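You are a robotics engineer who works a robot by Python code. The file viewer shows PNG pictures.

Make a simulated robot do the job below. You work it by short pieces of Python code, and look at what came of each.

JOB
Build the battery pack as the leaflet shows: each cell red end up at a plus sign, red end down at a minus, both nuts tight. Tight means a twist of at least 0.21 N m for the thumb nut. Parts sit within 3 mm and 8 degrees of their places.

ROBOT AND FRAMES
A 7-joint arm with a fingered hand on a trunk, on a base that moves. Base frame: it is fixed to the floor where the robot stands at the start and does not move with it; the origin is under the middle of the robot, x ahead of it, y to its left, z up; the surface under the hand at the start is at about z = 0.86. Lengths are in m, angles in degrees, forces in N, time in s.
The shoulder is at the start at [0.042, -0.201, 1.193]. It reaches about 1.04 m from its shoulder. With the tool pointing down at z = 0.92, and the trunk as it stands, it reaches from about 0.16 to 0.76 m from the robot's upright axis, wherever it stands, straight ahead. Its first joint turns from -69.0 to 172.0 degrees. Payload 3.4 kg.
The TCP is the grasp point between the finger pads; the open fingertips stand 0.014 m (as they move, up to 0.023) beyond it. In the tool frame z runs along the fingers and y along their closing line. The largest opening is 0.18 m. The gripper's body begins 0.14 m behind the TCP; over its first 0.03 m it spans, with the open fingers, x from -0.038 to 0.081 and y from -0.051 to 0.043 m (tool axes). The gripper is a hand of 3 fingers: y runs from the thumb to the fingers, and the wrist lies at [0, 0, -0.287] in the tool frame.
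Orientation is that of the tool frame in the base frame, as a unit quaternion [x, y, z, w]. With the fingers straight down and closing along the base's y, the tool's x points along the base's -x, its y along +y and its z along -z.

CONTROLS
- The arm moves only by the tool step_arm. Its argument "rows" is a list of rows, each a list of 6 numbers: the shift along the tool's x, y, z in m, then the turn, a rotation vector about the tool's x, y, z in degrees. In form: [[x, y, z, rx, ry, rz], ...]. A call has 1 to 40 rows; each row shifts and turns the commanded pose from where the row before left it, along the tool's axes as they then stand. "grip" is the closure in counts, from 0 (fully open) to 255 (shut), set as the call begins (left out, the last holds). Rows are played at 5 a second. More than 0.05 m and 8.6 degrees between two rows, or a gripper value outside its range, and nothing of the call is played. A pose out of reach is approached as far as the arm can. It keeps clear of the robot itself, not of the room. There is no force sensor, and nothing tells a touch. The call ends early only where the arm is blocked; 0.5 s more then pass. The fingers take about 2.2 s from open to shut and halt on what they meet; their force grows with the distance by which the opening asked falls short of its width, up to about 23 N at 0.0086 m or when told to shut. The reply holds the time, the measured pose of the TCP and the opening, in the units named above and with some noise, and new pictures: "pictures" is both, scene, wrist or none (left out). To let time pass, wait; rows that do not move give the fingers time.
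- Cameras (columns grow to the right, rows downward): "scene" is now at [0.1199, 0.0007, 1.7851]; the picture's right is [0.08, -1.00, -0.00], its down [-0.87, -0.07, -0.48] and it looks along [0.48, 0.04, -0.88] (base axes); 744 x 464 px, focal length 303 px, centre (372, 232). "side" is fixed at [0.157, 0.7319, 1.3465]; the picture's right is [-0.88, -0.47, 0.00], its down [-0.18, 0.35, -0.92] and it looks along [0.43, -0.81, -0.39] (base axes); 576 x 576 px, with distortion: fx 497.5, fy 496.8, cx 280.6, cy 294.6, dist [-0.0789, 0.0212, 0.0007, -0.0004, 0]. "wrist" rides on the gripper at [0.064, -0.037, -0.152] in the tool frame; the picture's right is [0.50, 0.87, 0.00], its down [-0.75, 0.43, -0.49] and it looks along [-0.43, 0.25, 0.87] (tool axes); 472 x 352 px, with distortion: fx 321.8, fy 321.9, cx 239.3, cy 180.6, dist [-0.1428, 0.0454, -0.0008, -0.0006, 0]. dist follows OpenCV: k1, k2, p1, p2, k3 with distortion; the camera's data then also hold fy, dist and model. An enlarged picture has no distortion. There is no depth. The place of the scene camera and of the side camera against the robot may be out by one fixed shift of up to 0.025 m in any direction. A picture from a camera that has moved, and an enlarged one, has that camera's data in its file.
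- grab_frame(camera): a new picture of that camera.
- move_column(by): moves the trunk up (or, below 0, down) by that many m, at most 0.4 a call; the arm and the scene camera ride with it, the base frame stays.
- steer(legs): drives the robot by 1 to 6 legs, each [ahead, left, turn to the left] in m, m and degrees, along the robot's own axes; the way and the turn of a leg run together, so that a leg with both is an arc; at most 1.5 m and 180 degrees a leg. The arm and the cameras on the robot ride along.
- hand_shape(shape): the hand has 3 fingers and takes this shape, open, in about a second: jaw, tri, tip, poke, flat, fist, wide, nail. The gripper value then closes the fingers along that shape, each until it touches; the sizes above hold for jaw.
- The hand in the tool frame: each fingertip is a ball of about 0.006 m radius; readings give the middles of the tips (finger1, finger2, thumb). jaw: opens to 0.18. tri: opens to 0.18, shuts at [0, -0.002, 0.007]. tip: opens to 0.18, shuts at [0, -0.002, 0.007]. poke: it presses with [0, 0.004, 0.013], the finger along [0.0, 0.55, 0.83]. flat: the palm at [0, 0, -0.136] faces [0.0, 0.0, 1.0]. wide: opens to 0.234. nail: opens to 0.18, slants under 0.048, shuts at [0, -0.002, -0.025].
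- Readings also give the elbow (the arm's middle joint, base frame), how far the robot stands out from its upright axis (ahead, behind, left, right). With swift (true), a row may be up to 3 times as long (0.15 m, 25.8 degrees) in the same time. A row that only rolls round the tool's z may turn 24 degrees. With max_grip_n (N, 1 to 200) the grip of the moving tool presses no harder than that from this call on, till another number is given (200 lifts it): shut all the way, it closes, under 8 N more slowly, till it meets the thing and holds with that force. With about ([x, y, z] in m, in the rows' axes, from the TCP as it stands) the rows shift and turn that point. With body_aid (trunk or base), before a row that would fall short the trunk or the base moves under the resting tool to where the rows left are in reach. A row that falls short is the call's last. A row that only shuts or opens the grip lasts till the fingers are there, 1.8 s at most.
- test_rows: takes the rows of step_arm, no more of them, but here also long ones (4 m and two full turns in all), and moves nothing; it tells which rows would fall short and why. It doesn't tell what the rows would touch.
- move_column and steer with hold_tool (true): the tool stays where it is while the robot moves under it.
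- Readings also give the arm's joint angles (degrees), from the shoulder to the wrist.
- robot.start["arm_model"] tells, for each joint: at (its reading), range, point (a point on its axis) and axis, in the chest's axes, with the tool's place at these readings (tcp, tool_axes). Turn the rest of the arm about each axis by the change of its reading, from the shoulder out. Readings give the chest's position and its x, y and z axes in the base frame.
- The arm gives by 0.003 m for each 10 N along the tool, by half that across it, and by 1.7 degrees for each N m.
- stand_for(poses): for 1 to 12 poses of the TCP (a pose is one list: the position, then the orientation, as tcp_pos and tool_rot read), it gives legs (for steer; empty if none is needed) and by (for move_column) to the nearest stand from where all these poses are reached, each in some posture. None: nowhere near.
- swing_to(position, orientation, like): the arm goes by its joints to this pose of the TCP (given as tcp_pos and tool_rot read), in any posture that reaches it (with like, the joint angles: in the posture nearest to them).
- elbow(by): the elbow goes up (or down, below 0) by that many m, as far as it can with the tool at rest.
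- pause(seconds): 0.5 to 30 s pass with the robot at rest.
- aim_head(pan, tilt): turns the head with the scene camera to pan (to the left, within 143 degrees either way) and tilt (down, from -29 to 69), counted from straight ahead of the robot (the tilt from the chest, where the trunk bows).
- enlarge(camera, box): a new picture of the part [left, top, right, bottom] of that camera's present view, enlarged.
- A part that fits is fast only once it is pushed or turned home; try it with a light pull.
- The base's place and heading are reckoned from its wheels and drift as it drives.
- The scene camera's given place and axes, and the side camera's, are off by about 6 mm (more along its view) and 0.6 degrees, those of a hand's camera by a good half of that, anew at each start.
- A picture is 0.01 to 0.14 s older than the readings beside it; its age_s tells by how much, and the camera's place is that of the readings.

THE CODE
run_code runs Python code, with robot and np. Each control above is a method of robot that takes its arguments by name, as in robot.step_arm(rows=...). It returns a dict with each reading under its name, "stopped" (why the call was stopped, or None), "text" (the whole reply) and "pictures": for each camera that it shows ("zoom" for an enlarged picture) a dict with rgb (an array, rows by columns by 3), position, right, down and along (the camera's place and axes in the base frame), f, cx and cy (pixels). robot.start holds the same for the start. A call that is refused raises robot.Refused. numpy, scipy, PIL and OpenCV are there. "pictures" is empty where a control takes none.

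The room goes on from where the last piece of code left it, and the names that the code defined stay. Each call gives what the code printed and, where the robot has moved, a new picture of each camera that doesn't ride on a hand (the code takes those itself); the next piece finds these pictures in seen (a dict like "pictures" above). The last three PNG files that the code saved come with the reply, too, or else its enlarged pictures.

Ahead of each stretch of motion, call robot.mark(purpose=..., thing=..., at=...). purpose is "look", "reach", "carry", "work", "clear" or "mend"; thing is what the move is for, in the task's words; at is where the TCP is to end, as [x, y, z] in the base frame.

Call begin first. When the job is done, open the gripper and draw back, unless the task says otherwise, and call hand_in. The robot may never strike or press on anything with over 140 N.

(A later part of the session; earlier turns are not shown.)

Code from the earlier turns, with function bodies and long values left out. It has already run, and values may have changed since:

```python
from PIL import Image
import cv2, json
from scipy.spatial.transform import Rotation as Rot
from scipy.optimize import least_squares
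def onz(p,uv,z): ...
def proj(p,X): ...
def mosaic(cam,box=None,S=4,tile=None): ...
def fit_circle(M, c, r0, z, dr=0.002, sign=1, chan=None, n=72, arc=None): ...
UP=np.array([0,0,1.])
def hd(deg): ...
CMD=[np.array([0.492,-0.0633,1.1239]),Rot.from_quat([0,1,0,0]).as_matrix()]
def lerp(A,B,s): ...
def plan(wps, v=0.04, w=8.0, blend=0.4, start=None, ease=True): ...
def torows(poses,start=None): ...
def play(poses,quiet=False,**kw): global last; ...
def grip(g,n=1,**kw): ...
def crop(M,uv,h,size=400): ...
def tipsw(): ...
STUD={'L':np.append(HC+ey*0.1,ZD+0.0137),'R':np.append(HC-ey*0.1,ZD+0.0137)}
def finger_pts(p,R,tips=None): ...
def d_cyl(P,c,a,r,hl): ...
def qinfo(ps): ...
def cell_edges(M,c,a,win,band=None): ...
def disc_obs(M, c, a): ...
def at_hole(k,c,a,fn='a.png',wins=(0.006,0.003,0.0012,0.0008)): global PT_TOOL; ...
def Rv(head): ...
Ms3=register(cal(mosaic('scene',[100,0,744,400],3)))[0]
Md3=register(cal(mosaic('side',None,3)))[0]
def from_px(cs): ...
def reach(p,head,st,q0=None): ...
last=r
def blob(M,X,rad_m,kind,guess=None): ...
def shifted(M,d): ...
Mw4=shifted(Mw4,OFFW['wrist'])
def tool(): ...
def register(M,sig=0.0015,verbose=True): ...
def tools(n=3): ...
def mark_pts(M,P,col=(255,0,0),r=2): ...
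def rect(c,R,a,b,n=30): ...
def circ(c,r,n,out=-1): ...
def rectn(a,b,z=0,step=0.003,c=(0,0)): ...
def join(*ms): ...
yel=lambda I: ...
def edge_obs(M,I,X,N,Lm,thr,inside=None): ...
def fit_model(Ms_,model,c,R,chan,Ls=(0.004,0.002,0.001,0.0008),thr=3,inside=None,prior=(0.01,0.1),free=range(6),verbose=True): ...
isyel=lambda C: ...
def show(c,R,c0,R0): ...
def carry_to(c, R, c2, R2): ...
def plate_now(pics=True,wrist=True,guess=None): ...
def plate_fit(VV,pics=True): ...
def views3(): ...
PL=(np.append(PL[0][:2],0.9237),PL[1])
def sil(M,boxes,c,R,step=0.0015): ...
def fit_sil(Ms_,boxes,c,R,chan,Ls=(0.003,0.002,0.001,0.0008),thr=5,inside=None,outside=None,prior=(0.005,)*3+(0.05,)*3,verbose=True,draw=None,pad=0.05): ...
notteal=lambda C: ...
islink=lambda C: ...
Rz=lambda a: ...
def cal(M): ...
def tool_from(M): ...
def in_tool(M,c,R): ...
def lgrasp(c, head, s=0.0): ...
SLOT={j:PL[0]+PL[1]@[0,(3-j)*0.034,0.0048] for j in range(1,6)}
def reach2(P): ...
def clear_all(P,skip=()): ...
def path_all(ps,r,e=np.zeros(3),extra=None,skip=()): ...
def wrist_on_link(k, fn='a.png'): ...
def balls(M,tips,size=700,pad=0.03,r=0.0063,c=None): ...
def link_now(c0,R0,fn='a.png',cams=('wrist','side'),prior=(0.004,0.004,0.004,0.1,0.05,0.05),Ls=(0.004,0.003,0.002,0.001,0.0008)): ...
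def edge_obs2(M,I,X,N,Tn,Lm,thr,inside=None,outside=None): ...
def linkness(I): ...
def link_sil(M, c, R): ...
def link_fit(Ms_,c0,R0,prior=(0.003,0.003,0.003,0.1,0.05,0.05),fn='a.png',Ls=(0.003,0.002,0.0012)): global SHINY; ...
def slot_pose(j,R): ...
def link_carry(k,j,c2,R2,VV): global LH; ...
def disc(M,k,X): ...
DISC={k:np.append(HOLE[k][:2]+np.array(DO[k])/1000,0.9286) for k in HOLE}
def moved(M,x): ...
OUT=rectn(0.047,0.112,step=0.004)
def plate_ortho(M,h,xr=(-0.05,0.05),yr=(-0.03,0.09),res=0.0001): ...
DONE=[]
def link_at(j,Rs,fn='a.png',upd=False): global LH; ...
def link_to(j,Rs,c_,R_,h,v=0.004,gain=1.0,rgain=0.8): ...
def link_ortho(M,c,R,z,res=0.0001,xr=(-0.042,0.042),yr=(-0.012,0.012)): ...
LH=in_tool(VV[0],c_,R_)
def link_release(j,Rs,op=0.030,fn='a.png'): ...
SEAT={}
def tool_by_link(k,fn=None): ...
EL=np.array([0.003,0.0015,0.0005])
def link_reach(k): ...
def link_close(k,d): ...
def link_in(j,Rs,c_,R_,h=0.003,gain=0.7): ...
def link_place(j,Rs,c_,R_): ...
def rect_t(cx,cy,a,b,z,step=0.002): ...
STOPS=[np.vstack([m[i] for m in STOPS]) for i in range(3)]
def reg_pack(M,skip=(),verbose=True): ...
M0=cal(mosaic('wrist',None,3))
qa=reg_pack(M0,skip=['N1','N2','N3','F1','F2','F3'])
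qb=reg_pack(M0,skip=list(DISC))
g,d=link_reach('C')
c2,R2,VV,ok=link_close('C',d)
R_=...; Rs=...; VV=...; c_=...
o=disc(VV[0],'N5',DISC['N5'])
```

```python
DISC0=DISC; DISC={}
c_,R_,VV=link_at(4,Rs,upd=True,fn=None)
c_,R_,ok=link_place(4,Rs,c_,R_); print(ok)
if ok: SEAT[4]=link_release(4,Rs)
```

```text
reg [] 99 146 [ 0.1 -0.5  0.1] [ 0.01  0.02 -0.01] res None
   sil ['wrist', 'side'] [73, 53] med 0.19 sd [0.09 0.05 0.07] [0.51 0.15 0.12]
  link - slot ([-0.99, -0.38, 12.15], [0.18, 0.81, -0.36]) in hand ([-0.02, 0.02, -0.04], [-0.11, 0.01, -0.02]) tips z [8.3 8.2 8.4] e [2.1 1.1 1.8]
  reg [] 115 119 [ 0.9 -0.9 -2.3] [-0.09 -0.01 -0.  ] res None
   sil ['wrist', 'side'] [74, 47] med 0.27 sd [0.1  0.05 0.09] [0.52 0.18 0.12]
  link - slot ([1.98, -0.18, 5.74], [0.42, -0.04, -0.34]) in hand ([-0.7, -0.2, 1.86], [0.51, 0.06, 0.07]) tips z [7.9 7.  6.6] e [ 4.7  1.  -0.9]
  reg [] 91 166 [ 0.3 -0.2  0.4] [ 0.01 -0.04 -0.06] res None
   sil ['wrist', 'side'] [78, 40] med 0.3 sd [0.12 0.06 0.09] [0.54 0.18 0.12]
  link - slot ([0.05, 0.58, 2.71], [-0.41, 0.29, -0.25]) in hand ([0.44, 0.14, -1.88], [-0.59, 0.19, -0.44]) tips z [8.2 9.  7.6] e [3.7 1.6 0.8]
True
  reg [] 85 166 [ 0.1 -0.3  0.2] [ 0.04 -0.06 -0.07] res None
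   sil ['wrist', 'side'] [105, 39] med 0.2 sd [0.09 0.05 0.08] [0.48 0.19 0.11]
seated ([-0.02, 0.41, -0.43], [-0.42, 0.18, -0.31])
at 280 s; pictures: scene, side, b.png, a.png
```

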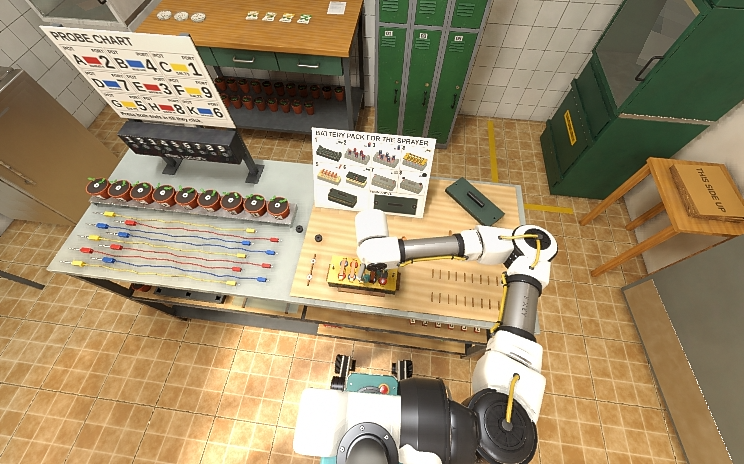

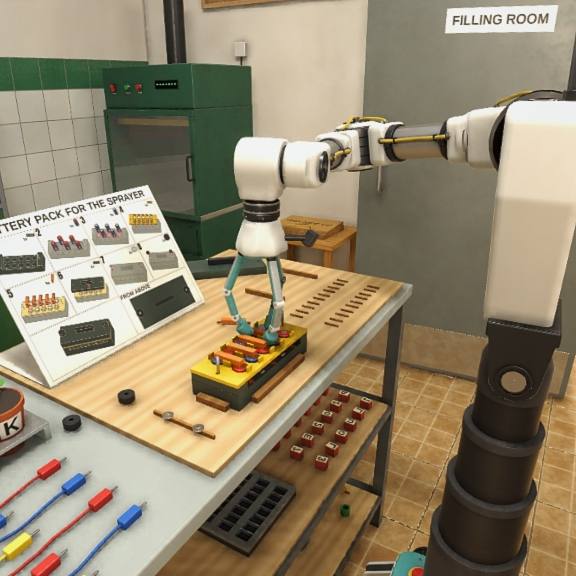

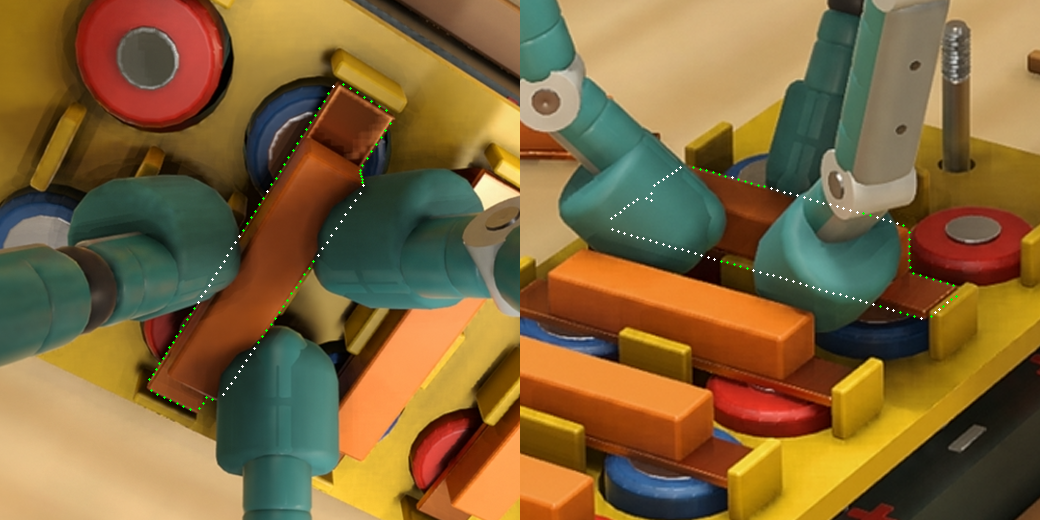

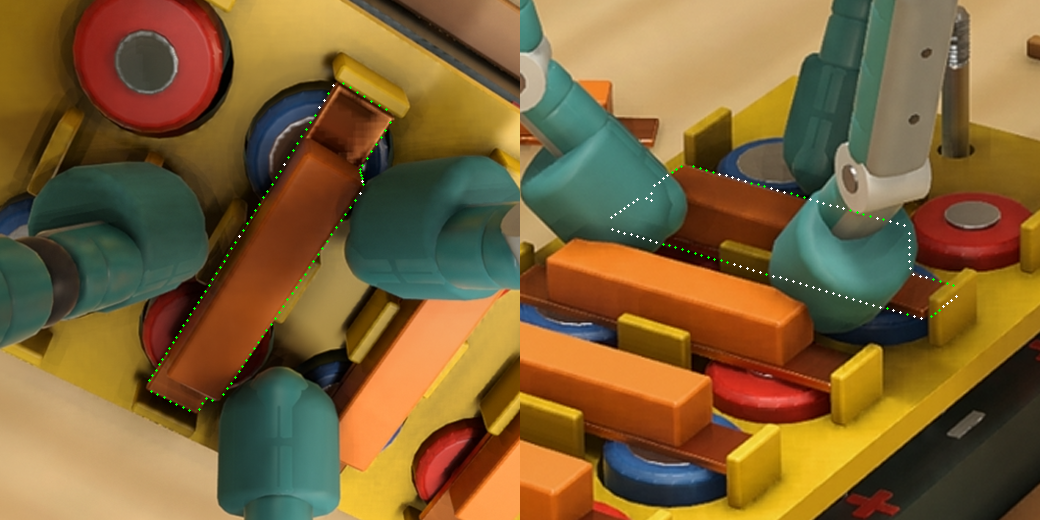

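```python
DONE.append(4)
_pa=path_all
def path_all(*a,**k):
    r=_pa(*a,**k); assert r.get('stud',9)>1.0 and r.get('leaflet',9)>5 and r.get('nut',9)>1,r
    return r
g,d=link_reach('D')
c2,R2,VV,ok=link_close('D',d); print(ok)
if ok:
    EH=np.array([0.0033,0.0012,0.0003])
    Rs=link_carry('D',5,c2,R2,VV); c_,R_,VV=link_at(5,Rs,upd=True)
```

```text
{'pack': 8.3, 'board': 16.9, 'linkD': 7.8} {'rows': 11, 'elbow': np.float64(127.0), 'q6': np.float64(-93.0), 'q7': np.float64(-42.0), 'ikerr': np.float64(0.0)}
t 282.9 rows 11 tcp [ 0.6677 -0.0721  0.9024] err mm [-1.7  2.9 -0.5] deg [ 0.47 -0.01  0.07] open 0.0303 q [80.6, 36.3, -90.5, 109.8, 79.6, -86.2, -41.1]
   sil ['wrist'] [109] med 0.22 sd [0.16 0.16 0.36] [0.11 0.11 0.12]
  link seen - known [0.68, 0.13, 0.35] [-0.08, 0.03, -0.12]
tool - grasp [-1.4  0.4 14.5] [ 0.7  0.  -0.1]
   sil ['wrist'] [108] med 0.23 sd [0.17 0.17 0.35] [0.11 0.11 0.13]
  link seen - known [0.44, -2.2, -0.76] [-0.09, 0.09, -0.04]
tool - grasp [ 1.6  0.1 -0.3]
t 285.3 rows 2 tcp [ 0.669  -0.0744  0.8884] err mm [-0.7  1.1 -0.2] deg [ 0.47 -0.01  0.07] open 0.018 q [79.4, 36.1, -91.1, 109.0, 78.3, -85.2, -41.6]
[[0.0125, 0.0089, 0.0058], [-0.0109, 0.0081, 0.0052], [0.0001, -0.0133, 0.0067]]
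   sil ['wrist'] [70] med 0.27 sd [0.19 0.13 0.23] [0.7  0.26 0.18]
([0.17, 0.12, 0.31], [-1.41, 0.39, -1.28])
[[-21.3  11.2   9. ]
 [  2.1  10.9   9.9]
 [ -8.3 -10.7   7.5]]
True
in hand [-8.4 -3.1 14.7] e [ 4.2  1.6 -0.2]
lean 2.0
{'pack': -3.3, 'stud': 3.6, 'board': 3.8} {'rows': 12, 'elbow': np.float64(133.0), 'q6': np.float64(-91.0), 'q7': np.float64(11.0), 'ikerr': np.float64(0.0)}
t 288.3 rows 12 tcp [0.5282 0.008  0.956 ] err mm [-1.2  1.1  2. ] deg [0.56 0.42 0.31] open 0.0175 q [82.4, 32.8, -88.4, 132.4, 82.0, -91.0, 11.0]
  reg [] 93 118 [ 1.6  0.6 -2.2] [-0.03  0.04  0.06] res None
   sil ['wrist', 'side'] [73, 29] med 0.21 sd [0.12 0.06 0.1 ] [0.51 0.2  0.13]
  link - slot ([-0.79, -1.15, 11.71], [1.53, 2.09, 0.55]) in hand ([-1.11, -0.95, 2.07], [1.67, 1.43, 0.32]) tips z [4.9 5.7 5. ] e [ 3.7  1.  -1.1]
at 288 s; pictures: scene, side, b.png, a.png
```

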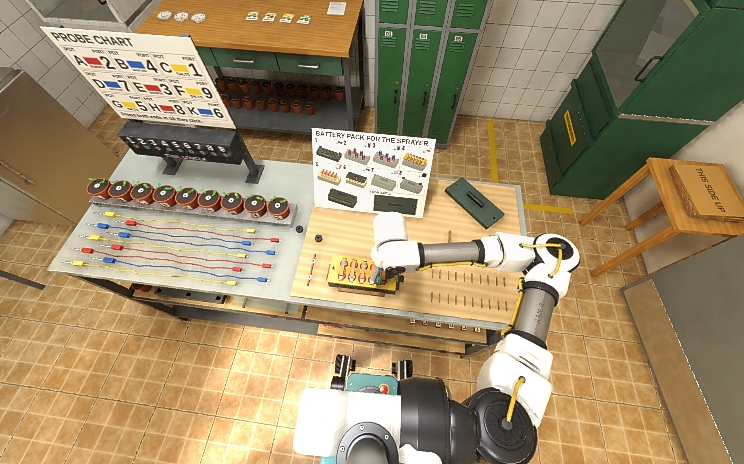

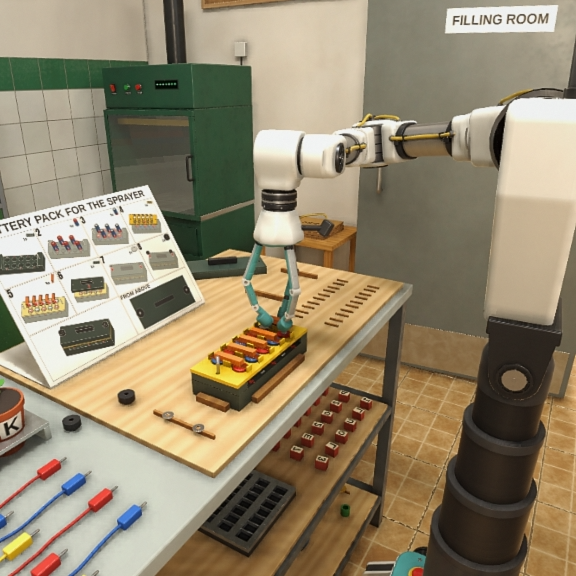

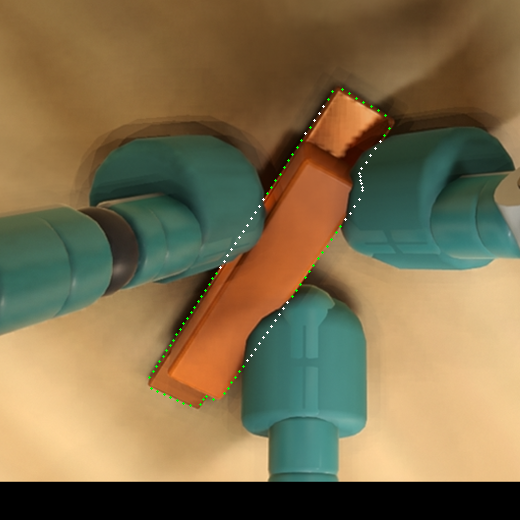

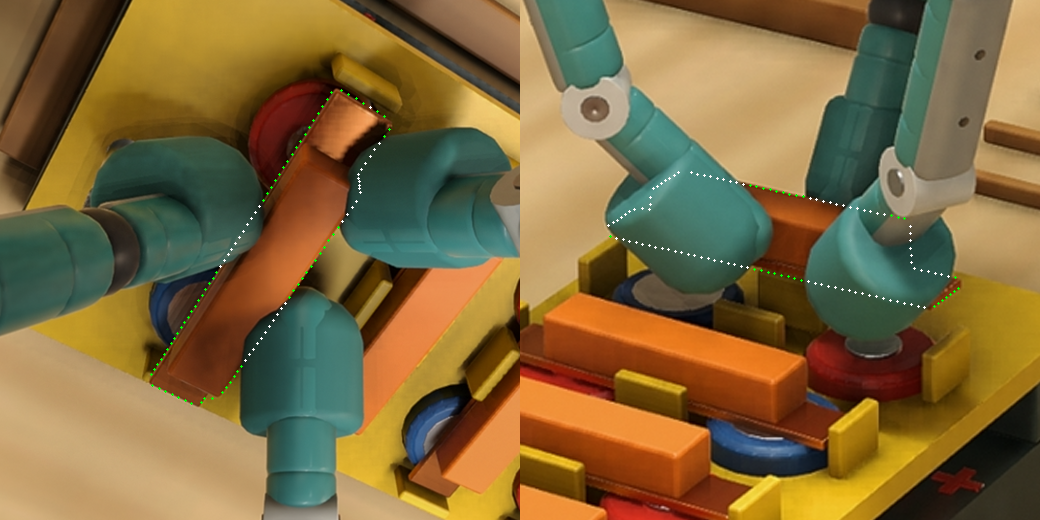

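```python
def reg_pack(M,skip=(),verbose=True):
    I=cv2.GaussianBlur(yel(M['rgb'].astype(np.float32)),(0,0),0.9); X=PL[0]+OUT[0]@PL[1].T; N=OUT[1]@PL[1].T
    keep=((M['position']-X)*N).sum(1)<0; X,N=X[keep],N[keep]
    X2,N2,T2=PL[0]+STOPS[0]@PL[1].T,STOPS[1]@PL[1].T,STOPS[2]@PL[1].T; k2=((M['position']-X2)*N2).sum(1)<0; X2,N2,T2=X2[k2],N2[k2],T2[k2]
    I2=cv2.GaussianBlur(M['rgb'].astype(np.float32),(0,0),0.9); pr=np.array([0.002]*3+[np.radians(0.12)]*3); out=[]
    for x0 in [(0,0,0),(0,0,0.0015),(0,0,-0.0015),(0.0012,0,0),(-0.0012,0,0),(0,0.0012,0),(0,-0.0012,0)]:
        x=np.array(list(x0)+[0,0,0.])
        for it,Lm in enumerate((0.002,0.0015,0.001,0.0008)):
            q=moved(M,x); E,n,ok,ppm=edge_obs(q,I,X,N,Lm,3,isyel); E2,n2,ok2,ppm2=edge_obs2(q,I2,X2,N2,T2,Lm,3,isyel,notteal)
            def es(x):
                q=moved(M,x); return np.concatenate([((proj(q,X_[ok_])-E_[ok_])*n_[ok_]).sum(1)/p_[ok_] for X_,E_,n_,ok_,p_ in ((X,E,n,ok,ppm),(X2,E2,n2,ok2,ppm2)) if ok_.any()])
            def res(x):
                e=es(x)/max(0.0002,Lm*0.2); return np.concatenate([np.sign(e)*np.sqrt(np.log1p(e**2))*0.35,x/pr])
            x=least_squares(res,x,x_scale=1e-3).x
        out.append((float(np.exp(-0.5*(es(x)/0.0002)**2).sum()),x))
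    out.sort(key=lambda t:-t[0]); x=out[0][1]
    if verbose: print('  reg',np.round(x[:3]*1000,1),np.round(np.degrees(x[3:]),2),'scores',[round(o[0]) for o in out])
    return moved(M,x)
p,Rt=tool_from(VV[0]); LH=(np.array([-0.0084,-0.0031,0.0147]),LH[1])
c_,R_,VV=link_at(5,Rs,upd=True,fn='b.png')
Image.fromarray(plate_ortho(VV[0],0.010,yr=(-0.125,0.02))).save('a.png')
p,Rt=tool_from(VV[0]); print('stud clearance',d_cyl(finger_pts(p+(SLOT[5]+[0,0,0.0028]-c_),Rt),STUD['R']+[0,0,0.018],UP,0.003,0.0187))
```

```text
reg [ 0.   0.3 -0.4] [ 0.06 -0.    0.07] scores [159, 159, 158, 158, 158, 158, 157]
   sil ['wrist', 'side'] [73, 31] med 0.17 sd [0.13 0.06 0.09] [0.5  0.2  0.13]
  link - slot ([-1.33, -0.87, 12.12], [1.86, 1.97, 0.49]) in hand ([-0.21, -0.51, 0.69], [0.24, -0.08, -0.07]) tips z [6.3 7.1 6.5] e [2.3 0.9 0.8]
stud clearance -5.678182656093829e-05
at 288 s; pictures: b.png, a.png
```

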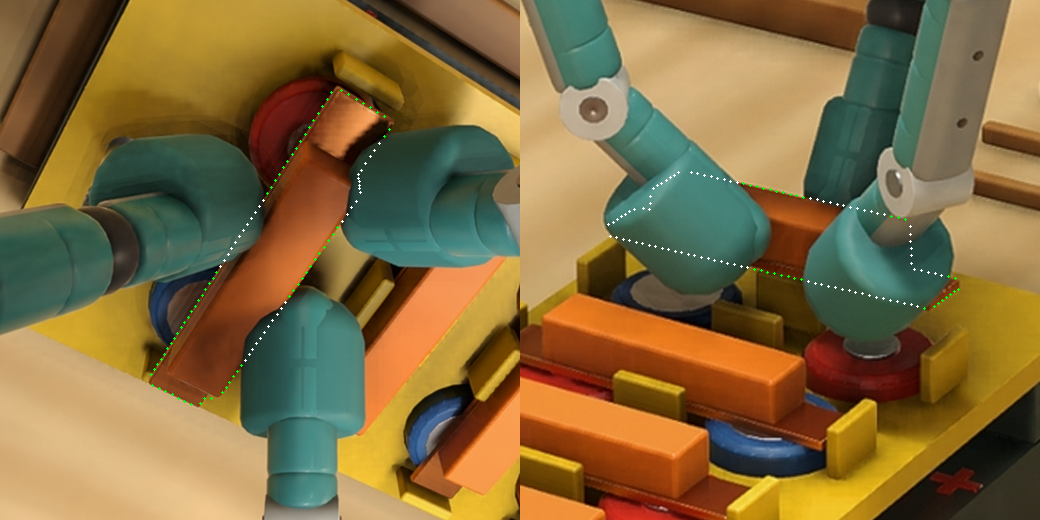

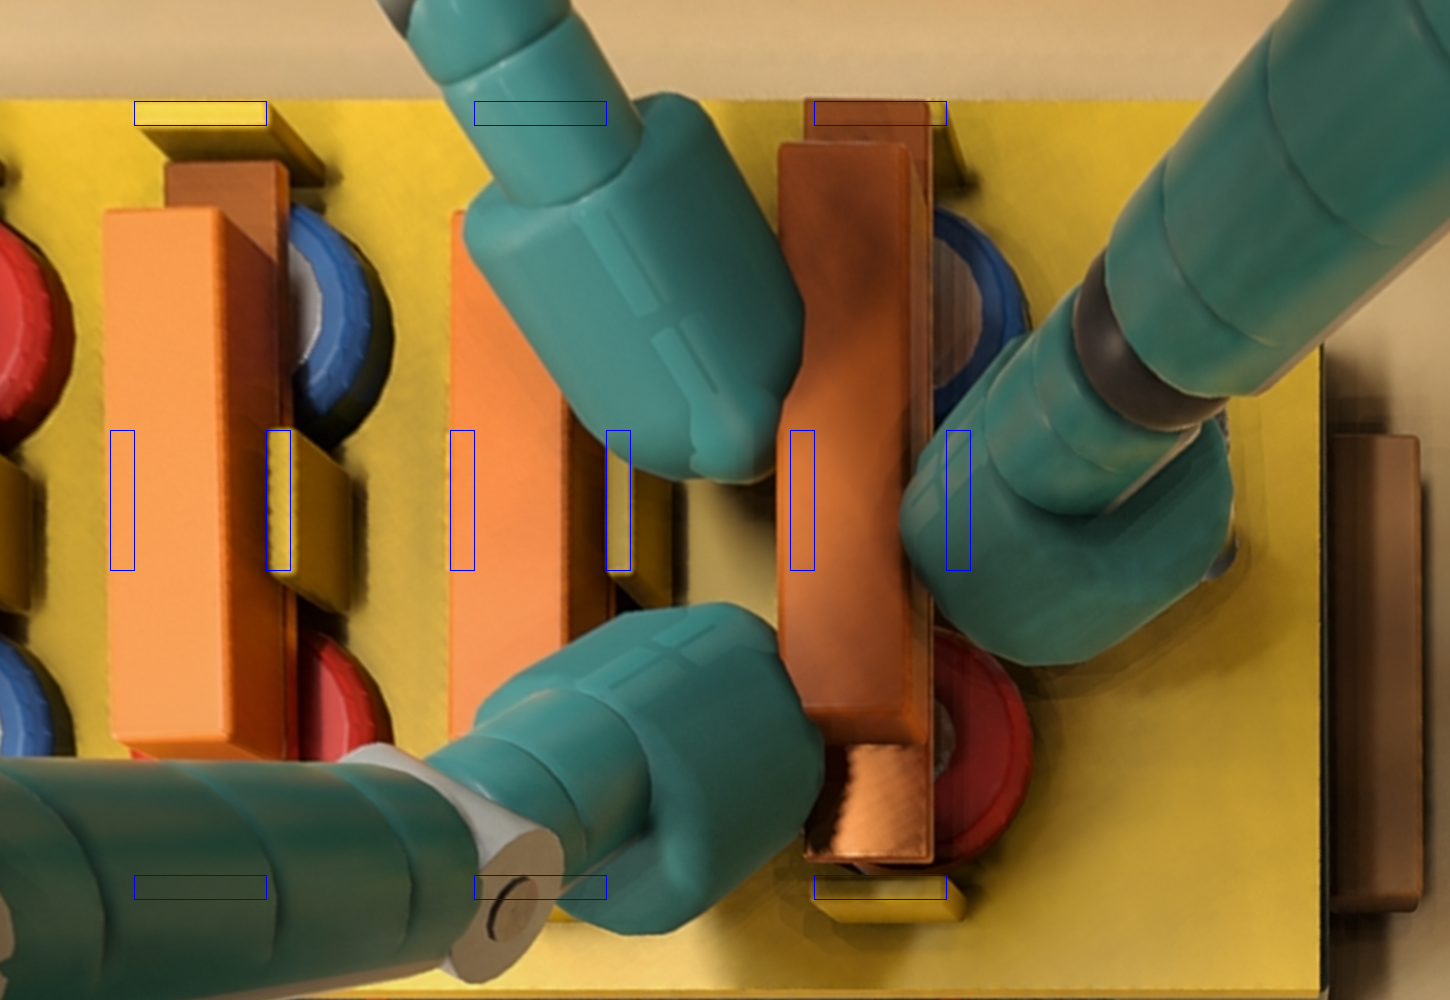

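```python
c_,R_,ok=link_place(5,Rs,c_,R_); print(ok)
if ok: SEAT[5]=link_release(5,Rs,op=0.026)
```

```text
reg [0.8 0.9 0.4] [ 0.06 -0.    0.01] scores [163, 161, 160, 159, 159, 158, 158]
   sil ['wrist', 'side'] [75, 24] med 0.17 sd [0.13 0.05 0.1 ] [0.51 0.25 0.12]
  link - slot ([1.9, -0.52, 5.67], [-0.12, 0.59, 0.3]) in hand ([0.09, 0.04, -0.44], [-0.32, 0.4, 0.16]) tips z [6.6 8.1 6.4] e [4.  0.3 0.3]
  reg [-1.   0.1 -0.3] [ 0.05 -0.    0.02] scores [144, 144, 143, 143, 142, 142, 140]
   sil ['wrist', 'side'] [72, 27] med 0.22 sd [0.11 0.06 0.1 ] [0.54 0.24 0.13]
  link - slot ([-1.58, 0.88, 2.69], [-0.72, 2.64, -0.49]) in hand ([-0.68, 0.24, -0.63], [-0.59, 2.41, -0.21]) tips z [6.5 9.1 6.7] e [2.6 1.3 0.8]
False
at 291 s; pictures: scene, side, b.png
```

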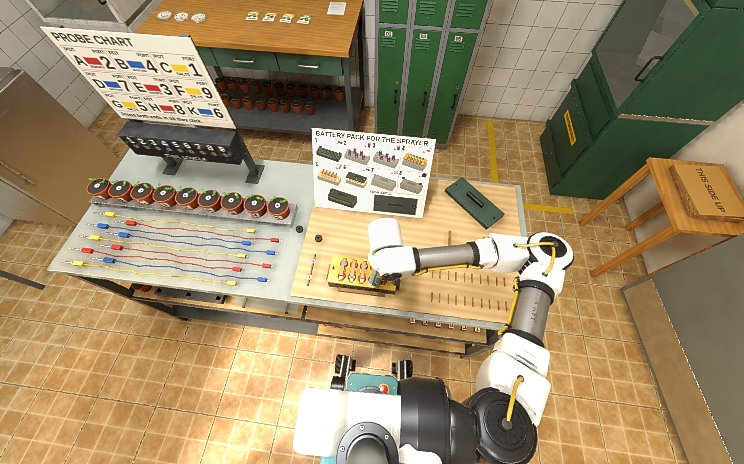

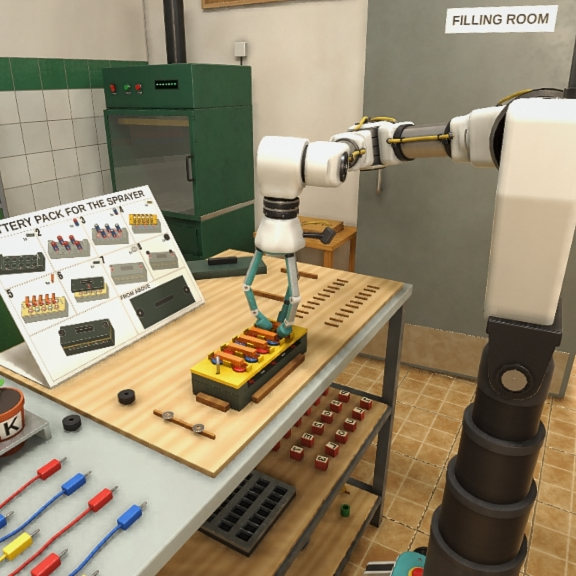

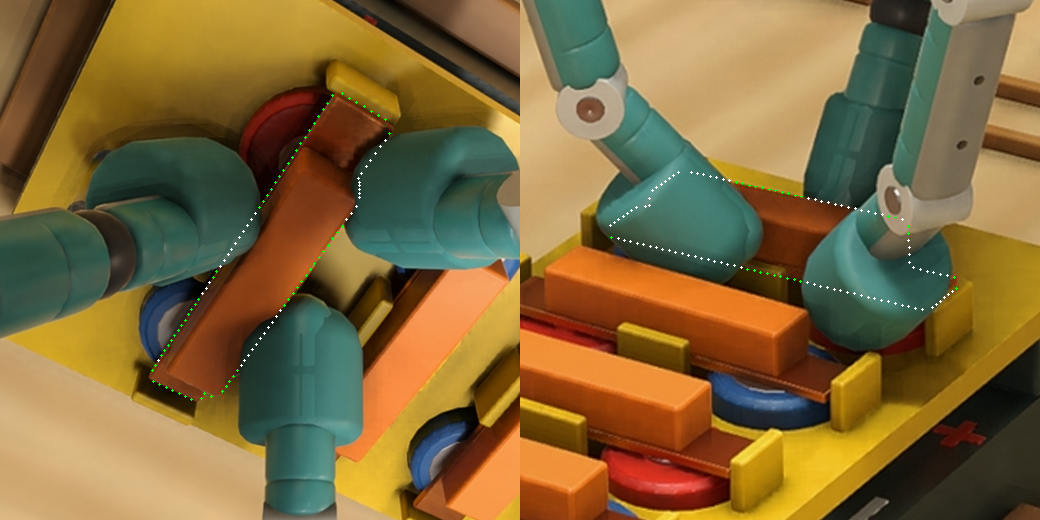

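```python
P=(CMD[0]+PL[1]@[0.0021,-0.0004,0],CMD[1]); play([lerp(tuple(CMD),P,0.6),P],quiet=True)
c_,R_,VV=link_at(5,Rs,upd=True,fn='b.png'); d,a=show(c_,R_,SLOT[5],Rs)
if d[0]>-0.6 and d[0]<1.2 and d[2]<4.0: SEAT[5]=link_release(5,Rs,op=0.026)
```

```text
reg [-0.  -0.4 -0.7] [0.01 0.02 0.06] scores [157, 155, 155, 155, 154, 153, 153]
   sil ['wrist', 'side'] [73, 25] med 0.18 sd [0.12 0.06 0.1 ] [0.54 0.27 0.13]
  link - slot ([0.83, 0.86, 2.6], [-1.33, 2.32, -0.02]) in hand ([-0.17, -0.24, 0.06], [-0.69, -0.38, 0.39]) tips z [6.7 9.1 6.6] e [3.1 1.8 0.6]
  reg [-0.  -0.3 -0.8] [ 0.   -0.    0.06] scores [156, 156, 155, 154, 154, 152, 151]
   sil ['wrist', 'side'] [108, 35] med 0.28 sd [0.11 0.06 0.08] [0.5  0.24 0.13]
seated ([0.63, 0.82, -0.57], [0.05, -0.19, -0.36])
at 292 s; pictures: scene, side, b.png, a.png
```

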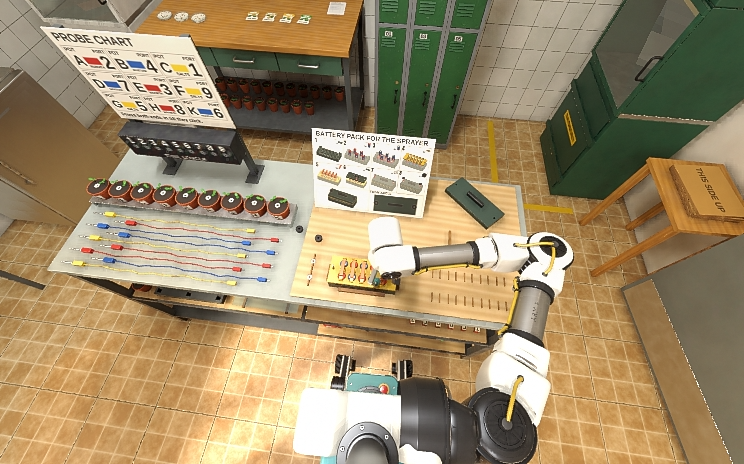

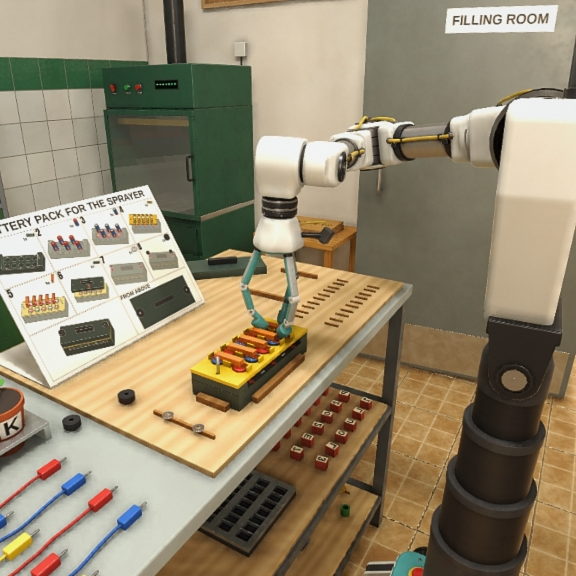

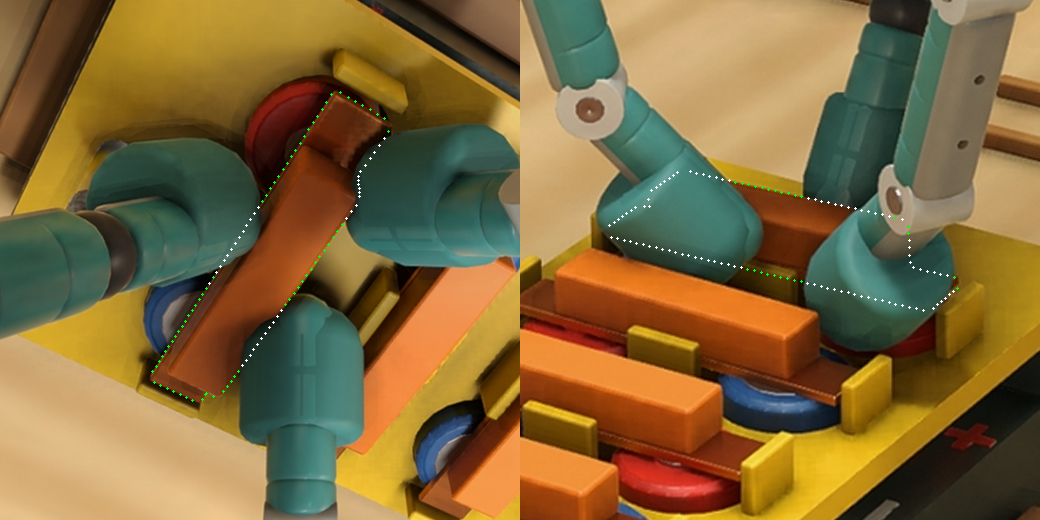

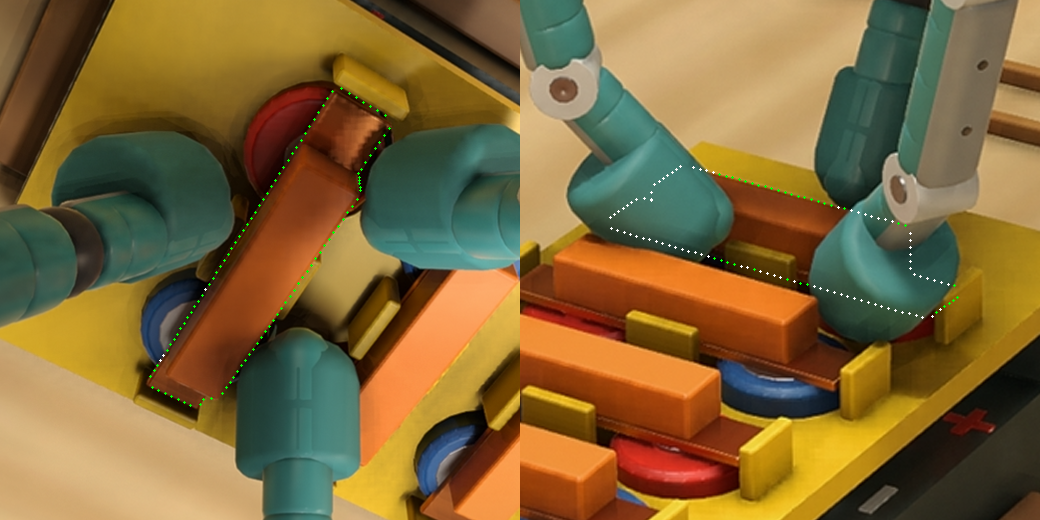

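```python
DONE.append(5)
MsL=cal(mosaic('scene',[430,165,520,240],6)); MdL=cal(mosaic('side',[180,240,280,300],6))
dark=lambda I:255-I[...,0]*1.0
def lid_model(M,c,R,H=0.0218):
    P,N,Tn=sil(M,[((0,0,-H/2),(0.047,0.112,H/2))],c,R,step=0.003)
    return P,N,Tn
def lid_fit(Ms_,c0,R0,prior,fn=None,Ls=(0.004,0.002,0.001,0.0008)):
    return fit_sil(Ms_,lid_model,c0,R0,dark,Ls=Ls,thr=4,inside=lambda C:C[:,0]<125,outside=notteal,prior=prior,draw=fn,pad=0.13)
L0=(np.array([0.883,-0.3306,0.895]),Rz(42.1-90))
cL,RL=lid_fit([MsL,Md3,Ms3],*L0,prior=(0.005,0.005,0.003,0.003,0.003,0.05),fn='a.png'); print(cL,np.degrees(Rot.from_matrix(RL).as_rotvec()))
for M in (MsL,Ms3,Mw4):
    for s in (1,-1):
        X=cL+RL@[0,s*0.1,0]
        try: cc,r_,e=fit_circle(M,X,0.0037,X[2],sign=1,dr=0.002); print(M['cam'],s,np.round(RL.T@(np.append(cc,X[2])-X)*1000,1),round(r_*1000,2),round(e,2))
        except Exception as ex: print('no')
Image.fromarray(cv2.resize(np.clip(crop(Mw4,(952,779),60,600)[0]*2.2,0,255).astype(np.uint8),None,fx=1,fy=1)).save('b.png')
for th in (312.1,132.1):
    GL=(np.append((cL-hd(th)*0.0178)[:2],0.8733+0.009+0.008),Rv(th)); print(th,GL[0],reach2(GL),reach2((GL[0]+[0,0,0.06],GL[1])))
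```

```text
sil ['scene', 'side', 'scene'] [224, 143, 224] med 0.24 sd [0.14 0.1  0.15] [0.09 0.1  0.09]
[ 0.8828 -0.3302  0.8958] [  0.1235  -0.1415 -47.8149]
scene 1 [-0.3 -0.   0. ] 3.77 0.13
scene -1 [-0.1  0.3 -0. ] 3.75 0.15
scene 1 [ 0.4  0.3 -0. ] 3.08 0.24
scene -1 [ 0.2  0.2 -0. ] 2.83 0.27
wrist 1 [0. 0. 0.] 1.8 0.0
wrist -1 [ 0.8  0.5 -0. ] 3.78 0.07
312.1 [ 0.8708 -0.317   0.8903] ([80, 24, -83, 39, 81, -84, -117], np.float64(0.0)) ([86, 27, -86, 45, 85, -88, -115], np.float64(0.0))
132.1 [ 0.8947 -0.3434  0.8903] ([83, 18, -91, 24, 90, -81, 53], np.float64(18.1)) ([87, 19, -90, 24, 89, -86, 53], np.float64(12.2))
at 292 s; pictures: a.png, b.png
```

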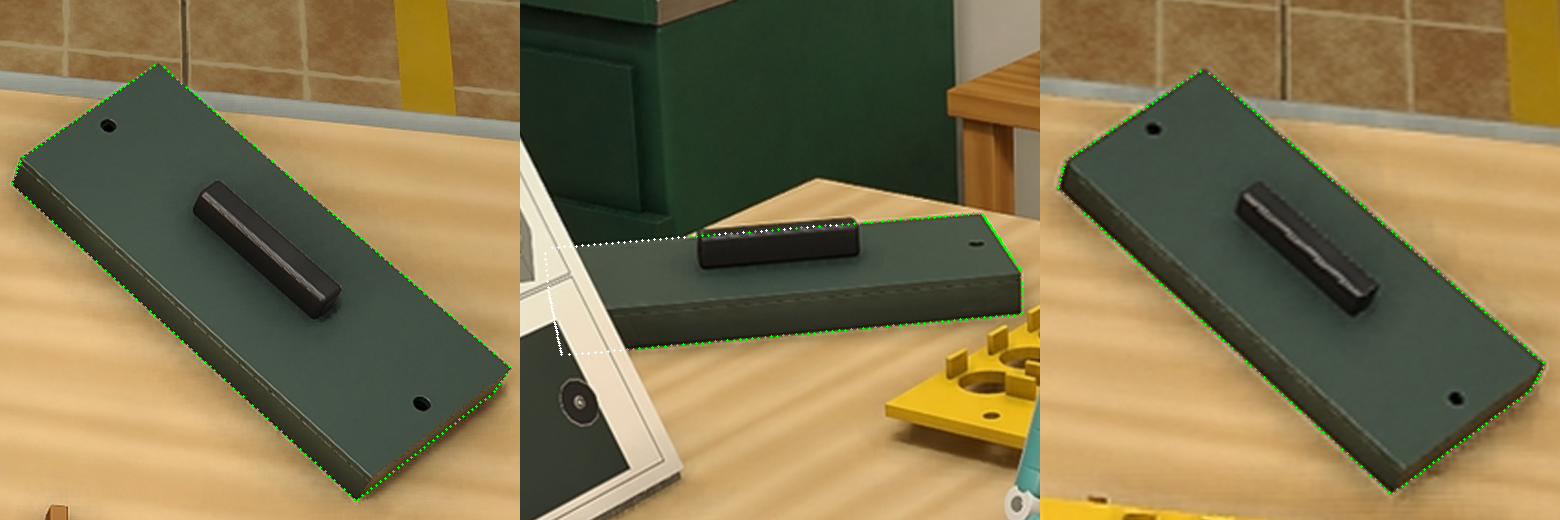

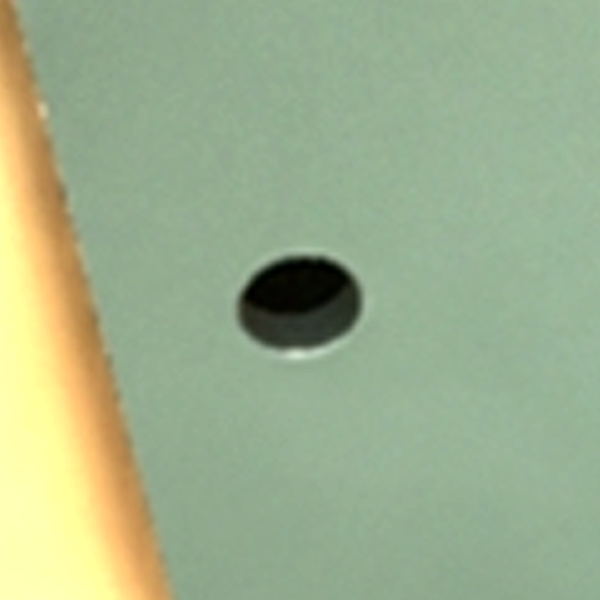

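```python
LID0=(np.append(cL[:2],0.8956),Rz(-47.8))
GL=(np.append((LID0[0]-hd(312.2)*0.0178)[:2],0.8733+0.0095+0.008),Rv(312.2)); hov=(GL[0]+[0,0,0.027]-EL,GL[1]); S=tuple(CMD)
ps1=plan([(S[0]+[0,0.002,0.035],S[1])],v=0.018,ease=False)
ps2=plan([(ps1[-1][0]+[0.04,-0.035,0.02],lerp(S,hov,0.12)[1]),(hov[0]+[-0.02,0.015,0.055],lerp(S,hov,0.95)[1]),(hov[0],hov[1],0.018)],v=0.045,w=8,start=ps1[-1])
rs=np.concatenate([np.full(len(ps1),0.019),np.minimum(0.0786,0.019+0.008*np.arange(len(ps2)))])
print(_pa(ps1+ps2,rs,EL),qinfo(ps1+ps2)); t=robot.test_rows(rows=torows(ps1+ps2))['text']; print(t[:100]); assert 'every row' in t
play(ps1,quiet=True)
robot.mark(purpose='reach',thing='lid',at=list(map(float,GL[0])))
play(ps2,grip=51,max_grip_n=12); print(last['fingertips'])
Mw=cal(mosaic('wrist',None,3))
cw,Rw=lid_fit([Mw],*LID0,prior=(0.003,0.003,0.002,0.003,0.003,0.01),fn='a.png'); print(show(cw,Rw,LID0[0],np.eye(3))[0],show(cw,Rw,*LID0)[1])
p,Rt=tool_from(Mw); tp=p-(cw-LID0[0]); print('tool - grasp',np.round((tp-GL[0])*1000,1),np.round(np.degrees(Rot.from_matrix(Rt@GL[1].T).as_rotvec()),2))
Mp=(cal(mosaic('side',[170,290,330,420],6)),cal(mosaic('scene',[300,235,424,312],6))); Image.fromarray(Mp[0]['rgb']).save('b.png'); Image.fromarray(cv2.resize(Mp[1]['rgb'],None,fx=1.6,fy=1.6,interpolation=cv2.INTER_CUBIC)).save('c.png')
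```

```text
{'pack': 0.4, 'stud': 2.6} {'rows': 18, 'elbow': np.float64(132.0), 'q6': np.float64(-93.0), 'q7': np.float64(-115.0), 'ikerr': np.float64(0.0)}
every row is in reach
fingertips at the last pose, as now bent (base frame): [[0.848, -0.319, 0.91],
t 297.6 rows 16 tcp [ 0.8702 -0.3169  0.9161] err mm [ 2.4  1.6 -1.2] deg [ 0.47  0.06 -0.11] open 0.1421 q [82.7, 28.3, -84.9, 47.2, 84.0, -85.6, -113.2]
[[0.0681, 0.0396, 0.007], [-0.0666, 0.0391, 0.0072], [-0.0001, -0.078, 0.0072]]
   sil ['wrist'] [142] med 0.14 sd [0.2  0.17 0.12] [0.11 0.12 0.04]
[1.17, -4.04, 2.34] [0.18, -0.05, -0.2]
tool - grasp [ 2.6  2.6 21.7] [ 0.46 -0.08 -0.09]
at 298 s; pictures: scene, side, a.png, b.png, c.png
```

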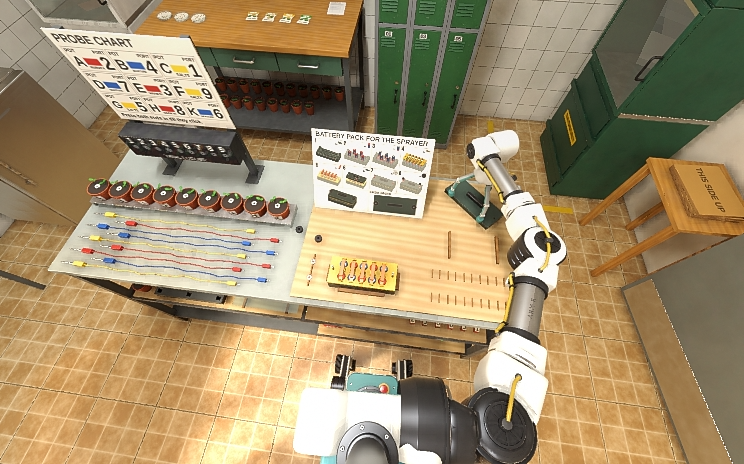

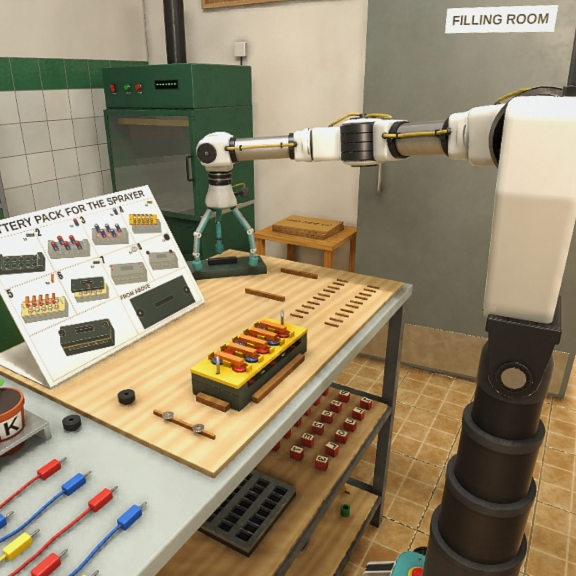

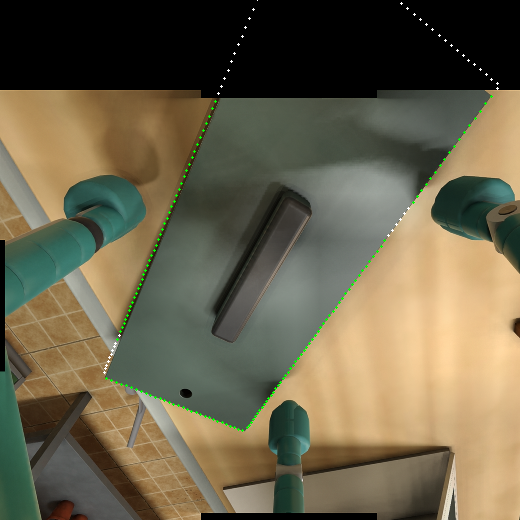

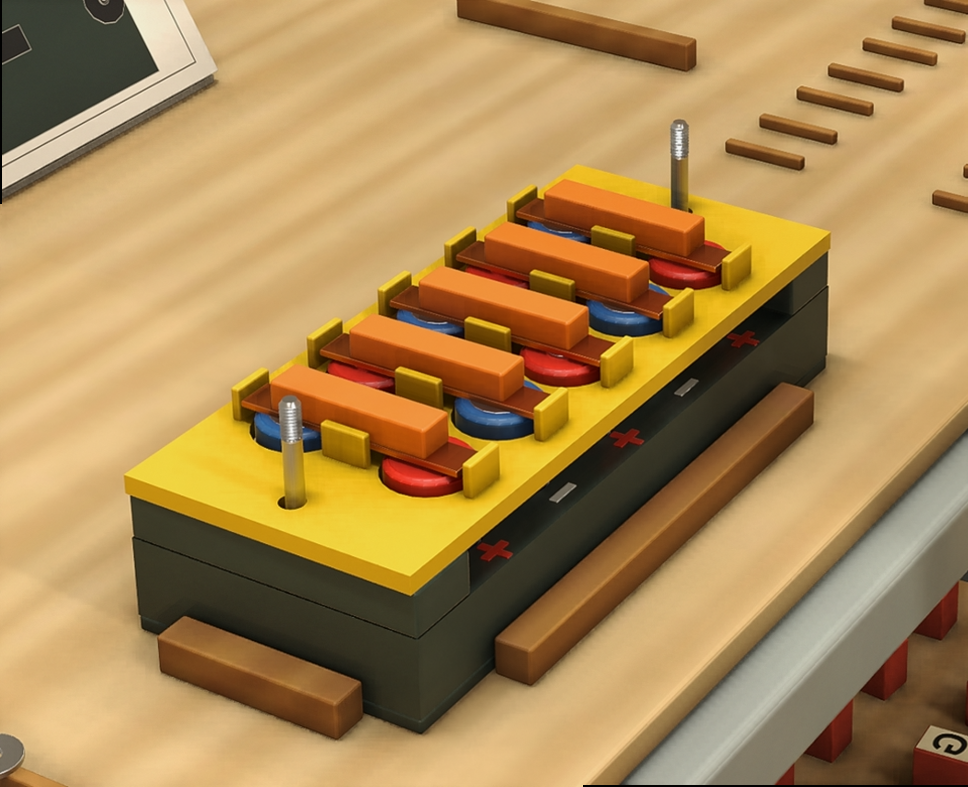

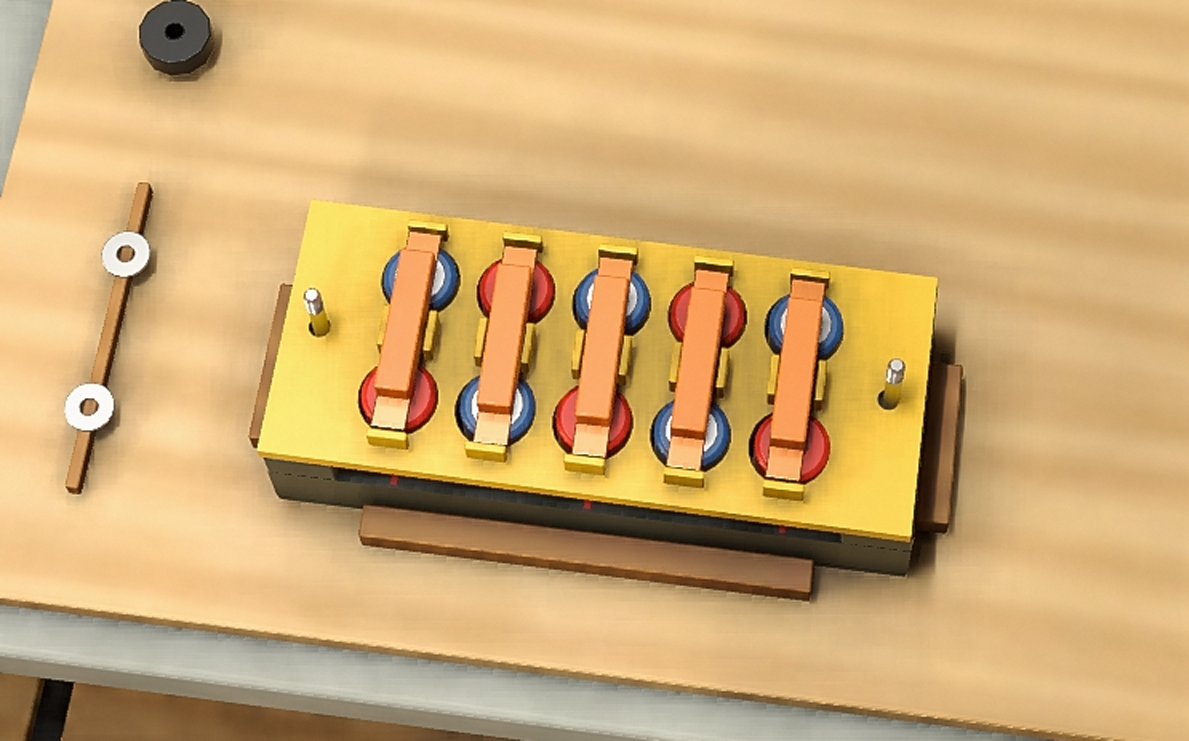

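```python
d=tp-GL[0]; A=(CMD[0]-d*[1,1,0.3],CMD[1]); B=(CMD[0]-d,CMD[1]); play([lerp(tuple(CMD),A,0.5),A,lerp(A,B,0.45),lerp(A,B,0.8),B],quiet=True)
def lid_wrist(c0,R0,prior=(0.003,0.003,0.003,0.003,0.003,0.01),fn=None):
    Mw=cal(mosaic('wrist',None,3)); cw,Rw=lid_fit([Mw],c0,R0,prior=prior,fn=fn); return cw,Rw,Mw
cw,Rw,Mw=lid_wrist(cw,Rw); p,Rt=tool_from(Mw); tp=p-(cw-LID0[0]); d=tp-GL[0]; print('tool - grasp',np.round(d*1000,1))
assert np.abs(d).max()<0.003
grip(83,3,max_grip_n=12); print(last['fingertips'])
cw,Rw,Mw=lid_wrist(cw,Rw,prior=(0.003,0.003,0.003,0.02,0.02,0.02),fn='a.png'); LIDH0=in_tool(Mw,cw,Rw); print(show(cw,Rw,*LID0),LIDH0[0])
p,Rt=tool_from(Mw); tips=np.array([p+Rt@np.array(t) for t in last['fingertips']]); print(np.round((tips-cw)@Rw*1000,1))
```

```text
sil ['wrist'] [145] med 0.15 sd [0.21 0.19 0.1 ] [0.1  0.11 0.04]
tool - grasp [-2.   1.6  1.7]
t 300.9 rows 3 tcp [ 0.8652 -0.3162  0.8962] err mm [-0.1  4.9  0.6] deg [ 0.47  0.06 -0.11] open 0.1232 q [82.0, 29.1, -87.2, 48.7, 85.2, -83.3, -112.4]
[[0.0545, 0.0338, 0.0078], [-0.0544, 0.034, 0.0082], [0.0005, -0.0697, 0.0071]]
   sil ['wrist'] [125] med 0.13 sd [0.26 0.22 0.11] [0.12 0.14 0.05]
([1.96, -2.91, 0.96], [0.34, -0.17, -0.21]) [-0.0001 -0.0194 -0.0033]
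[[-53.  -54.8 -10.8]
 [-53.7  54.1 -11. ]
 [ 50.3  -0.4 -10.8]]
at 301 s; pictures: scene, side, a.png
```

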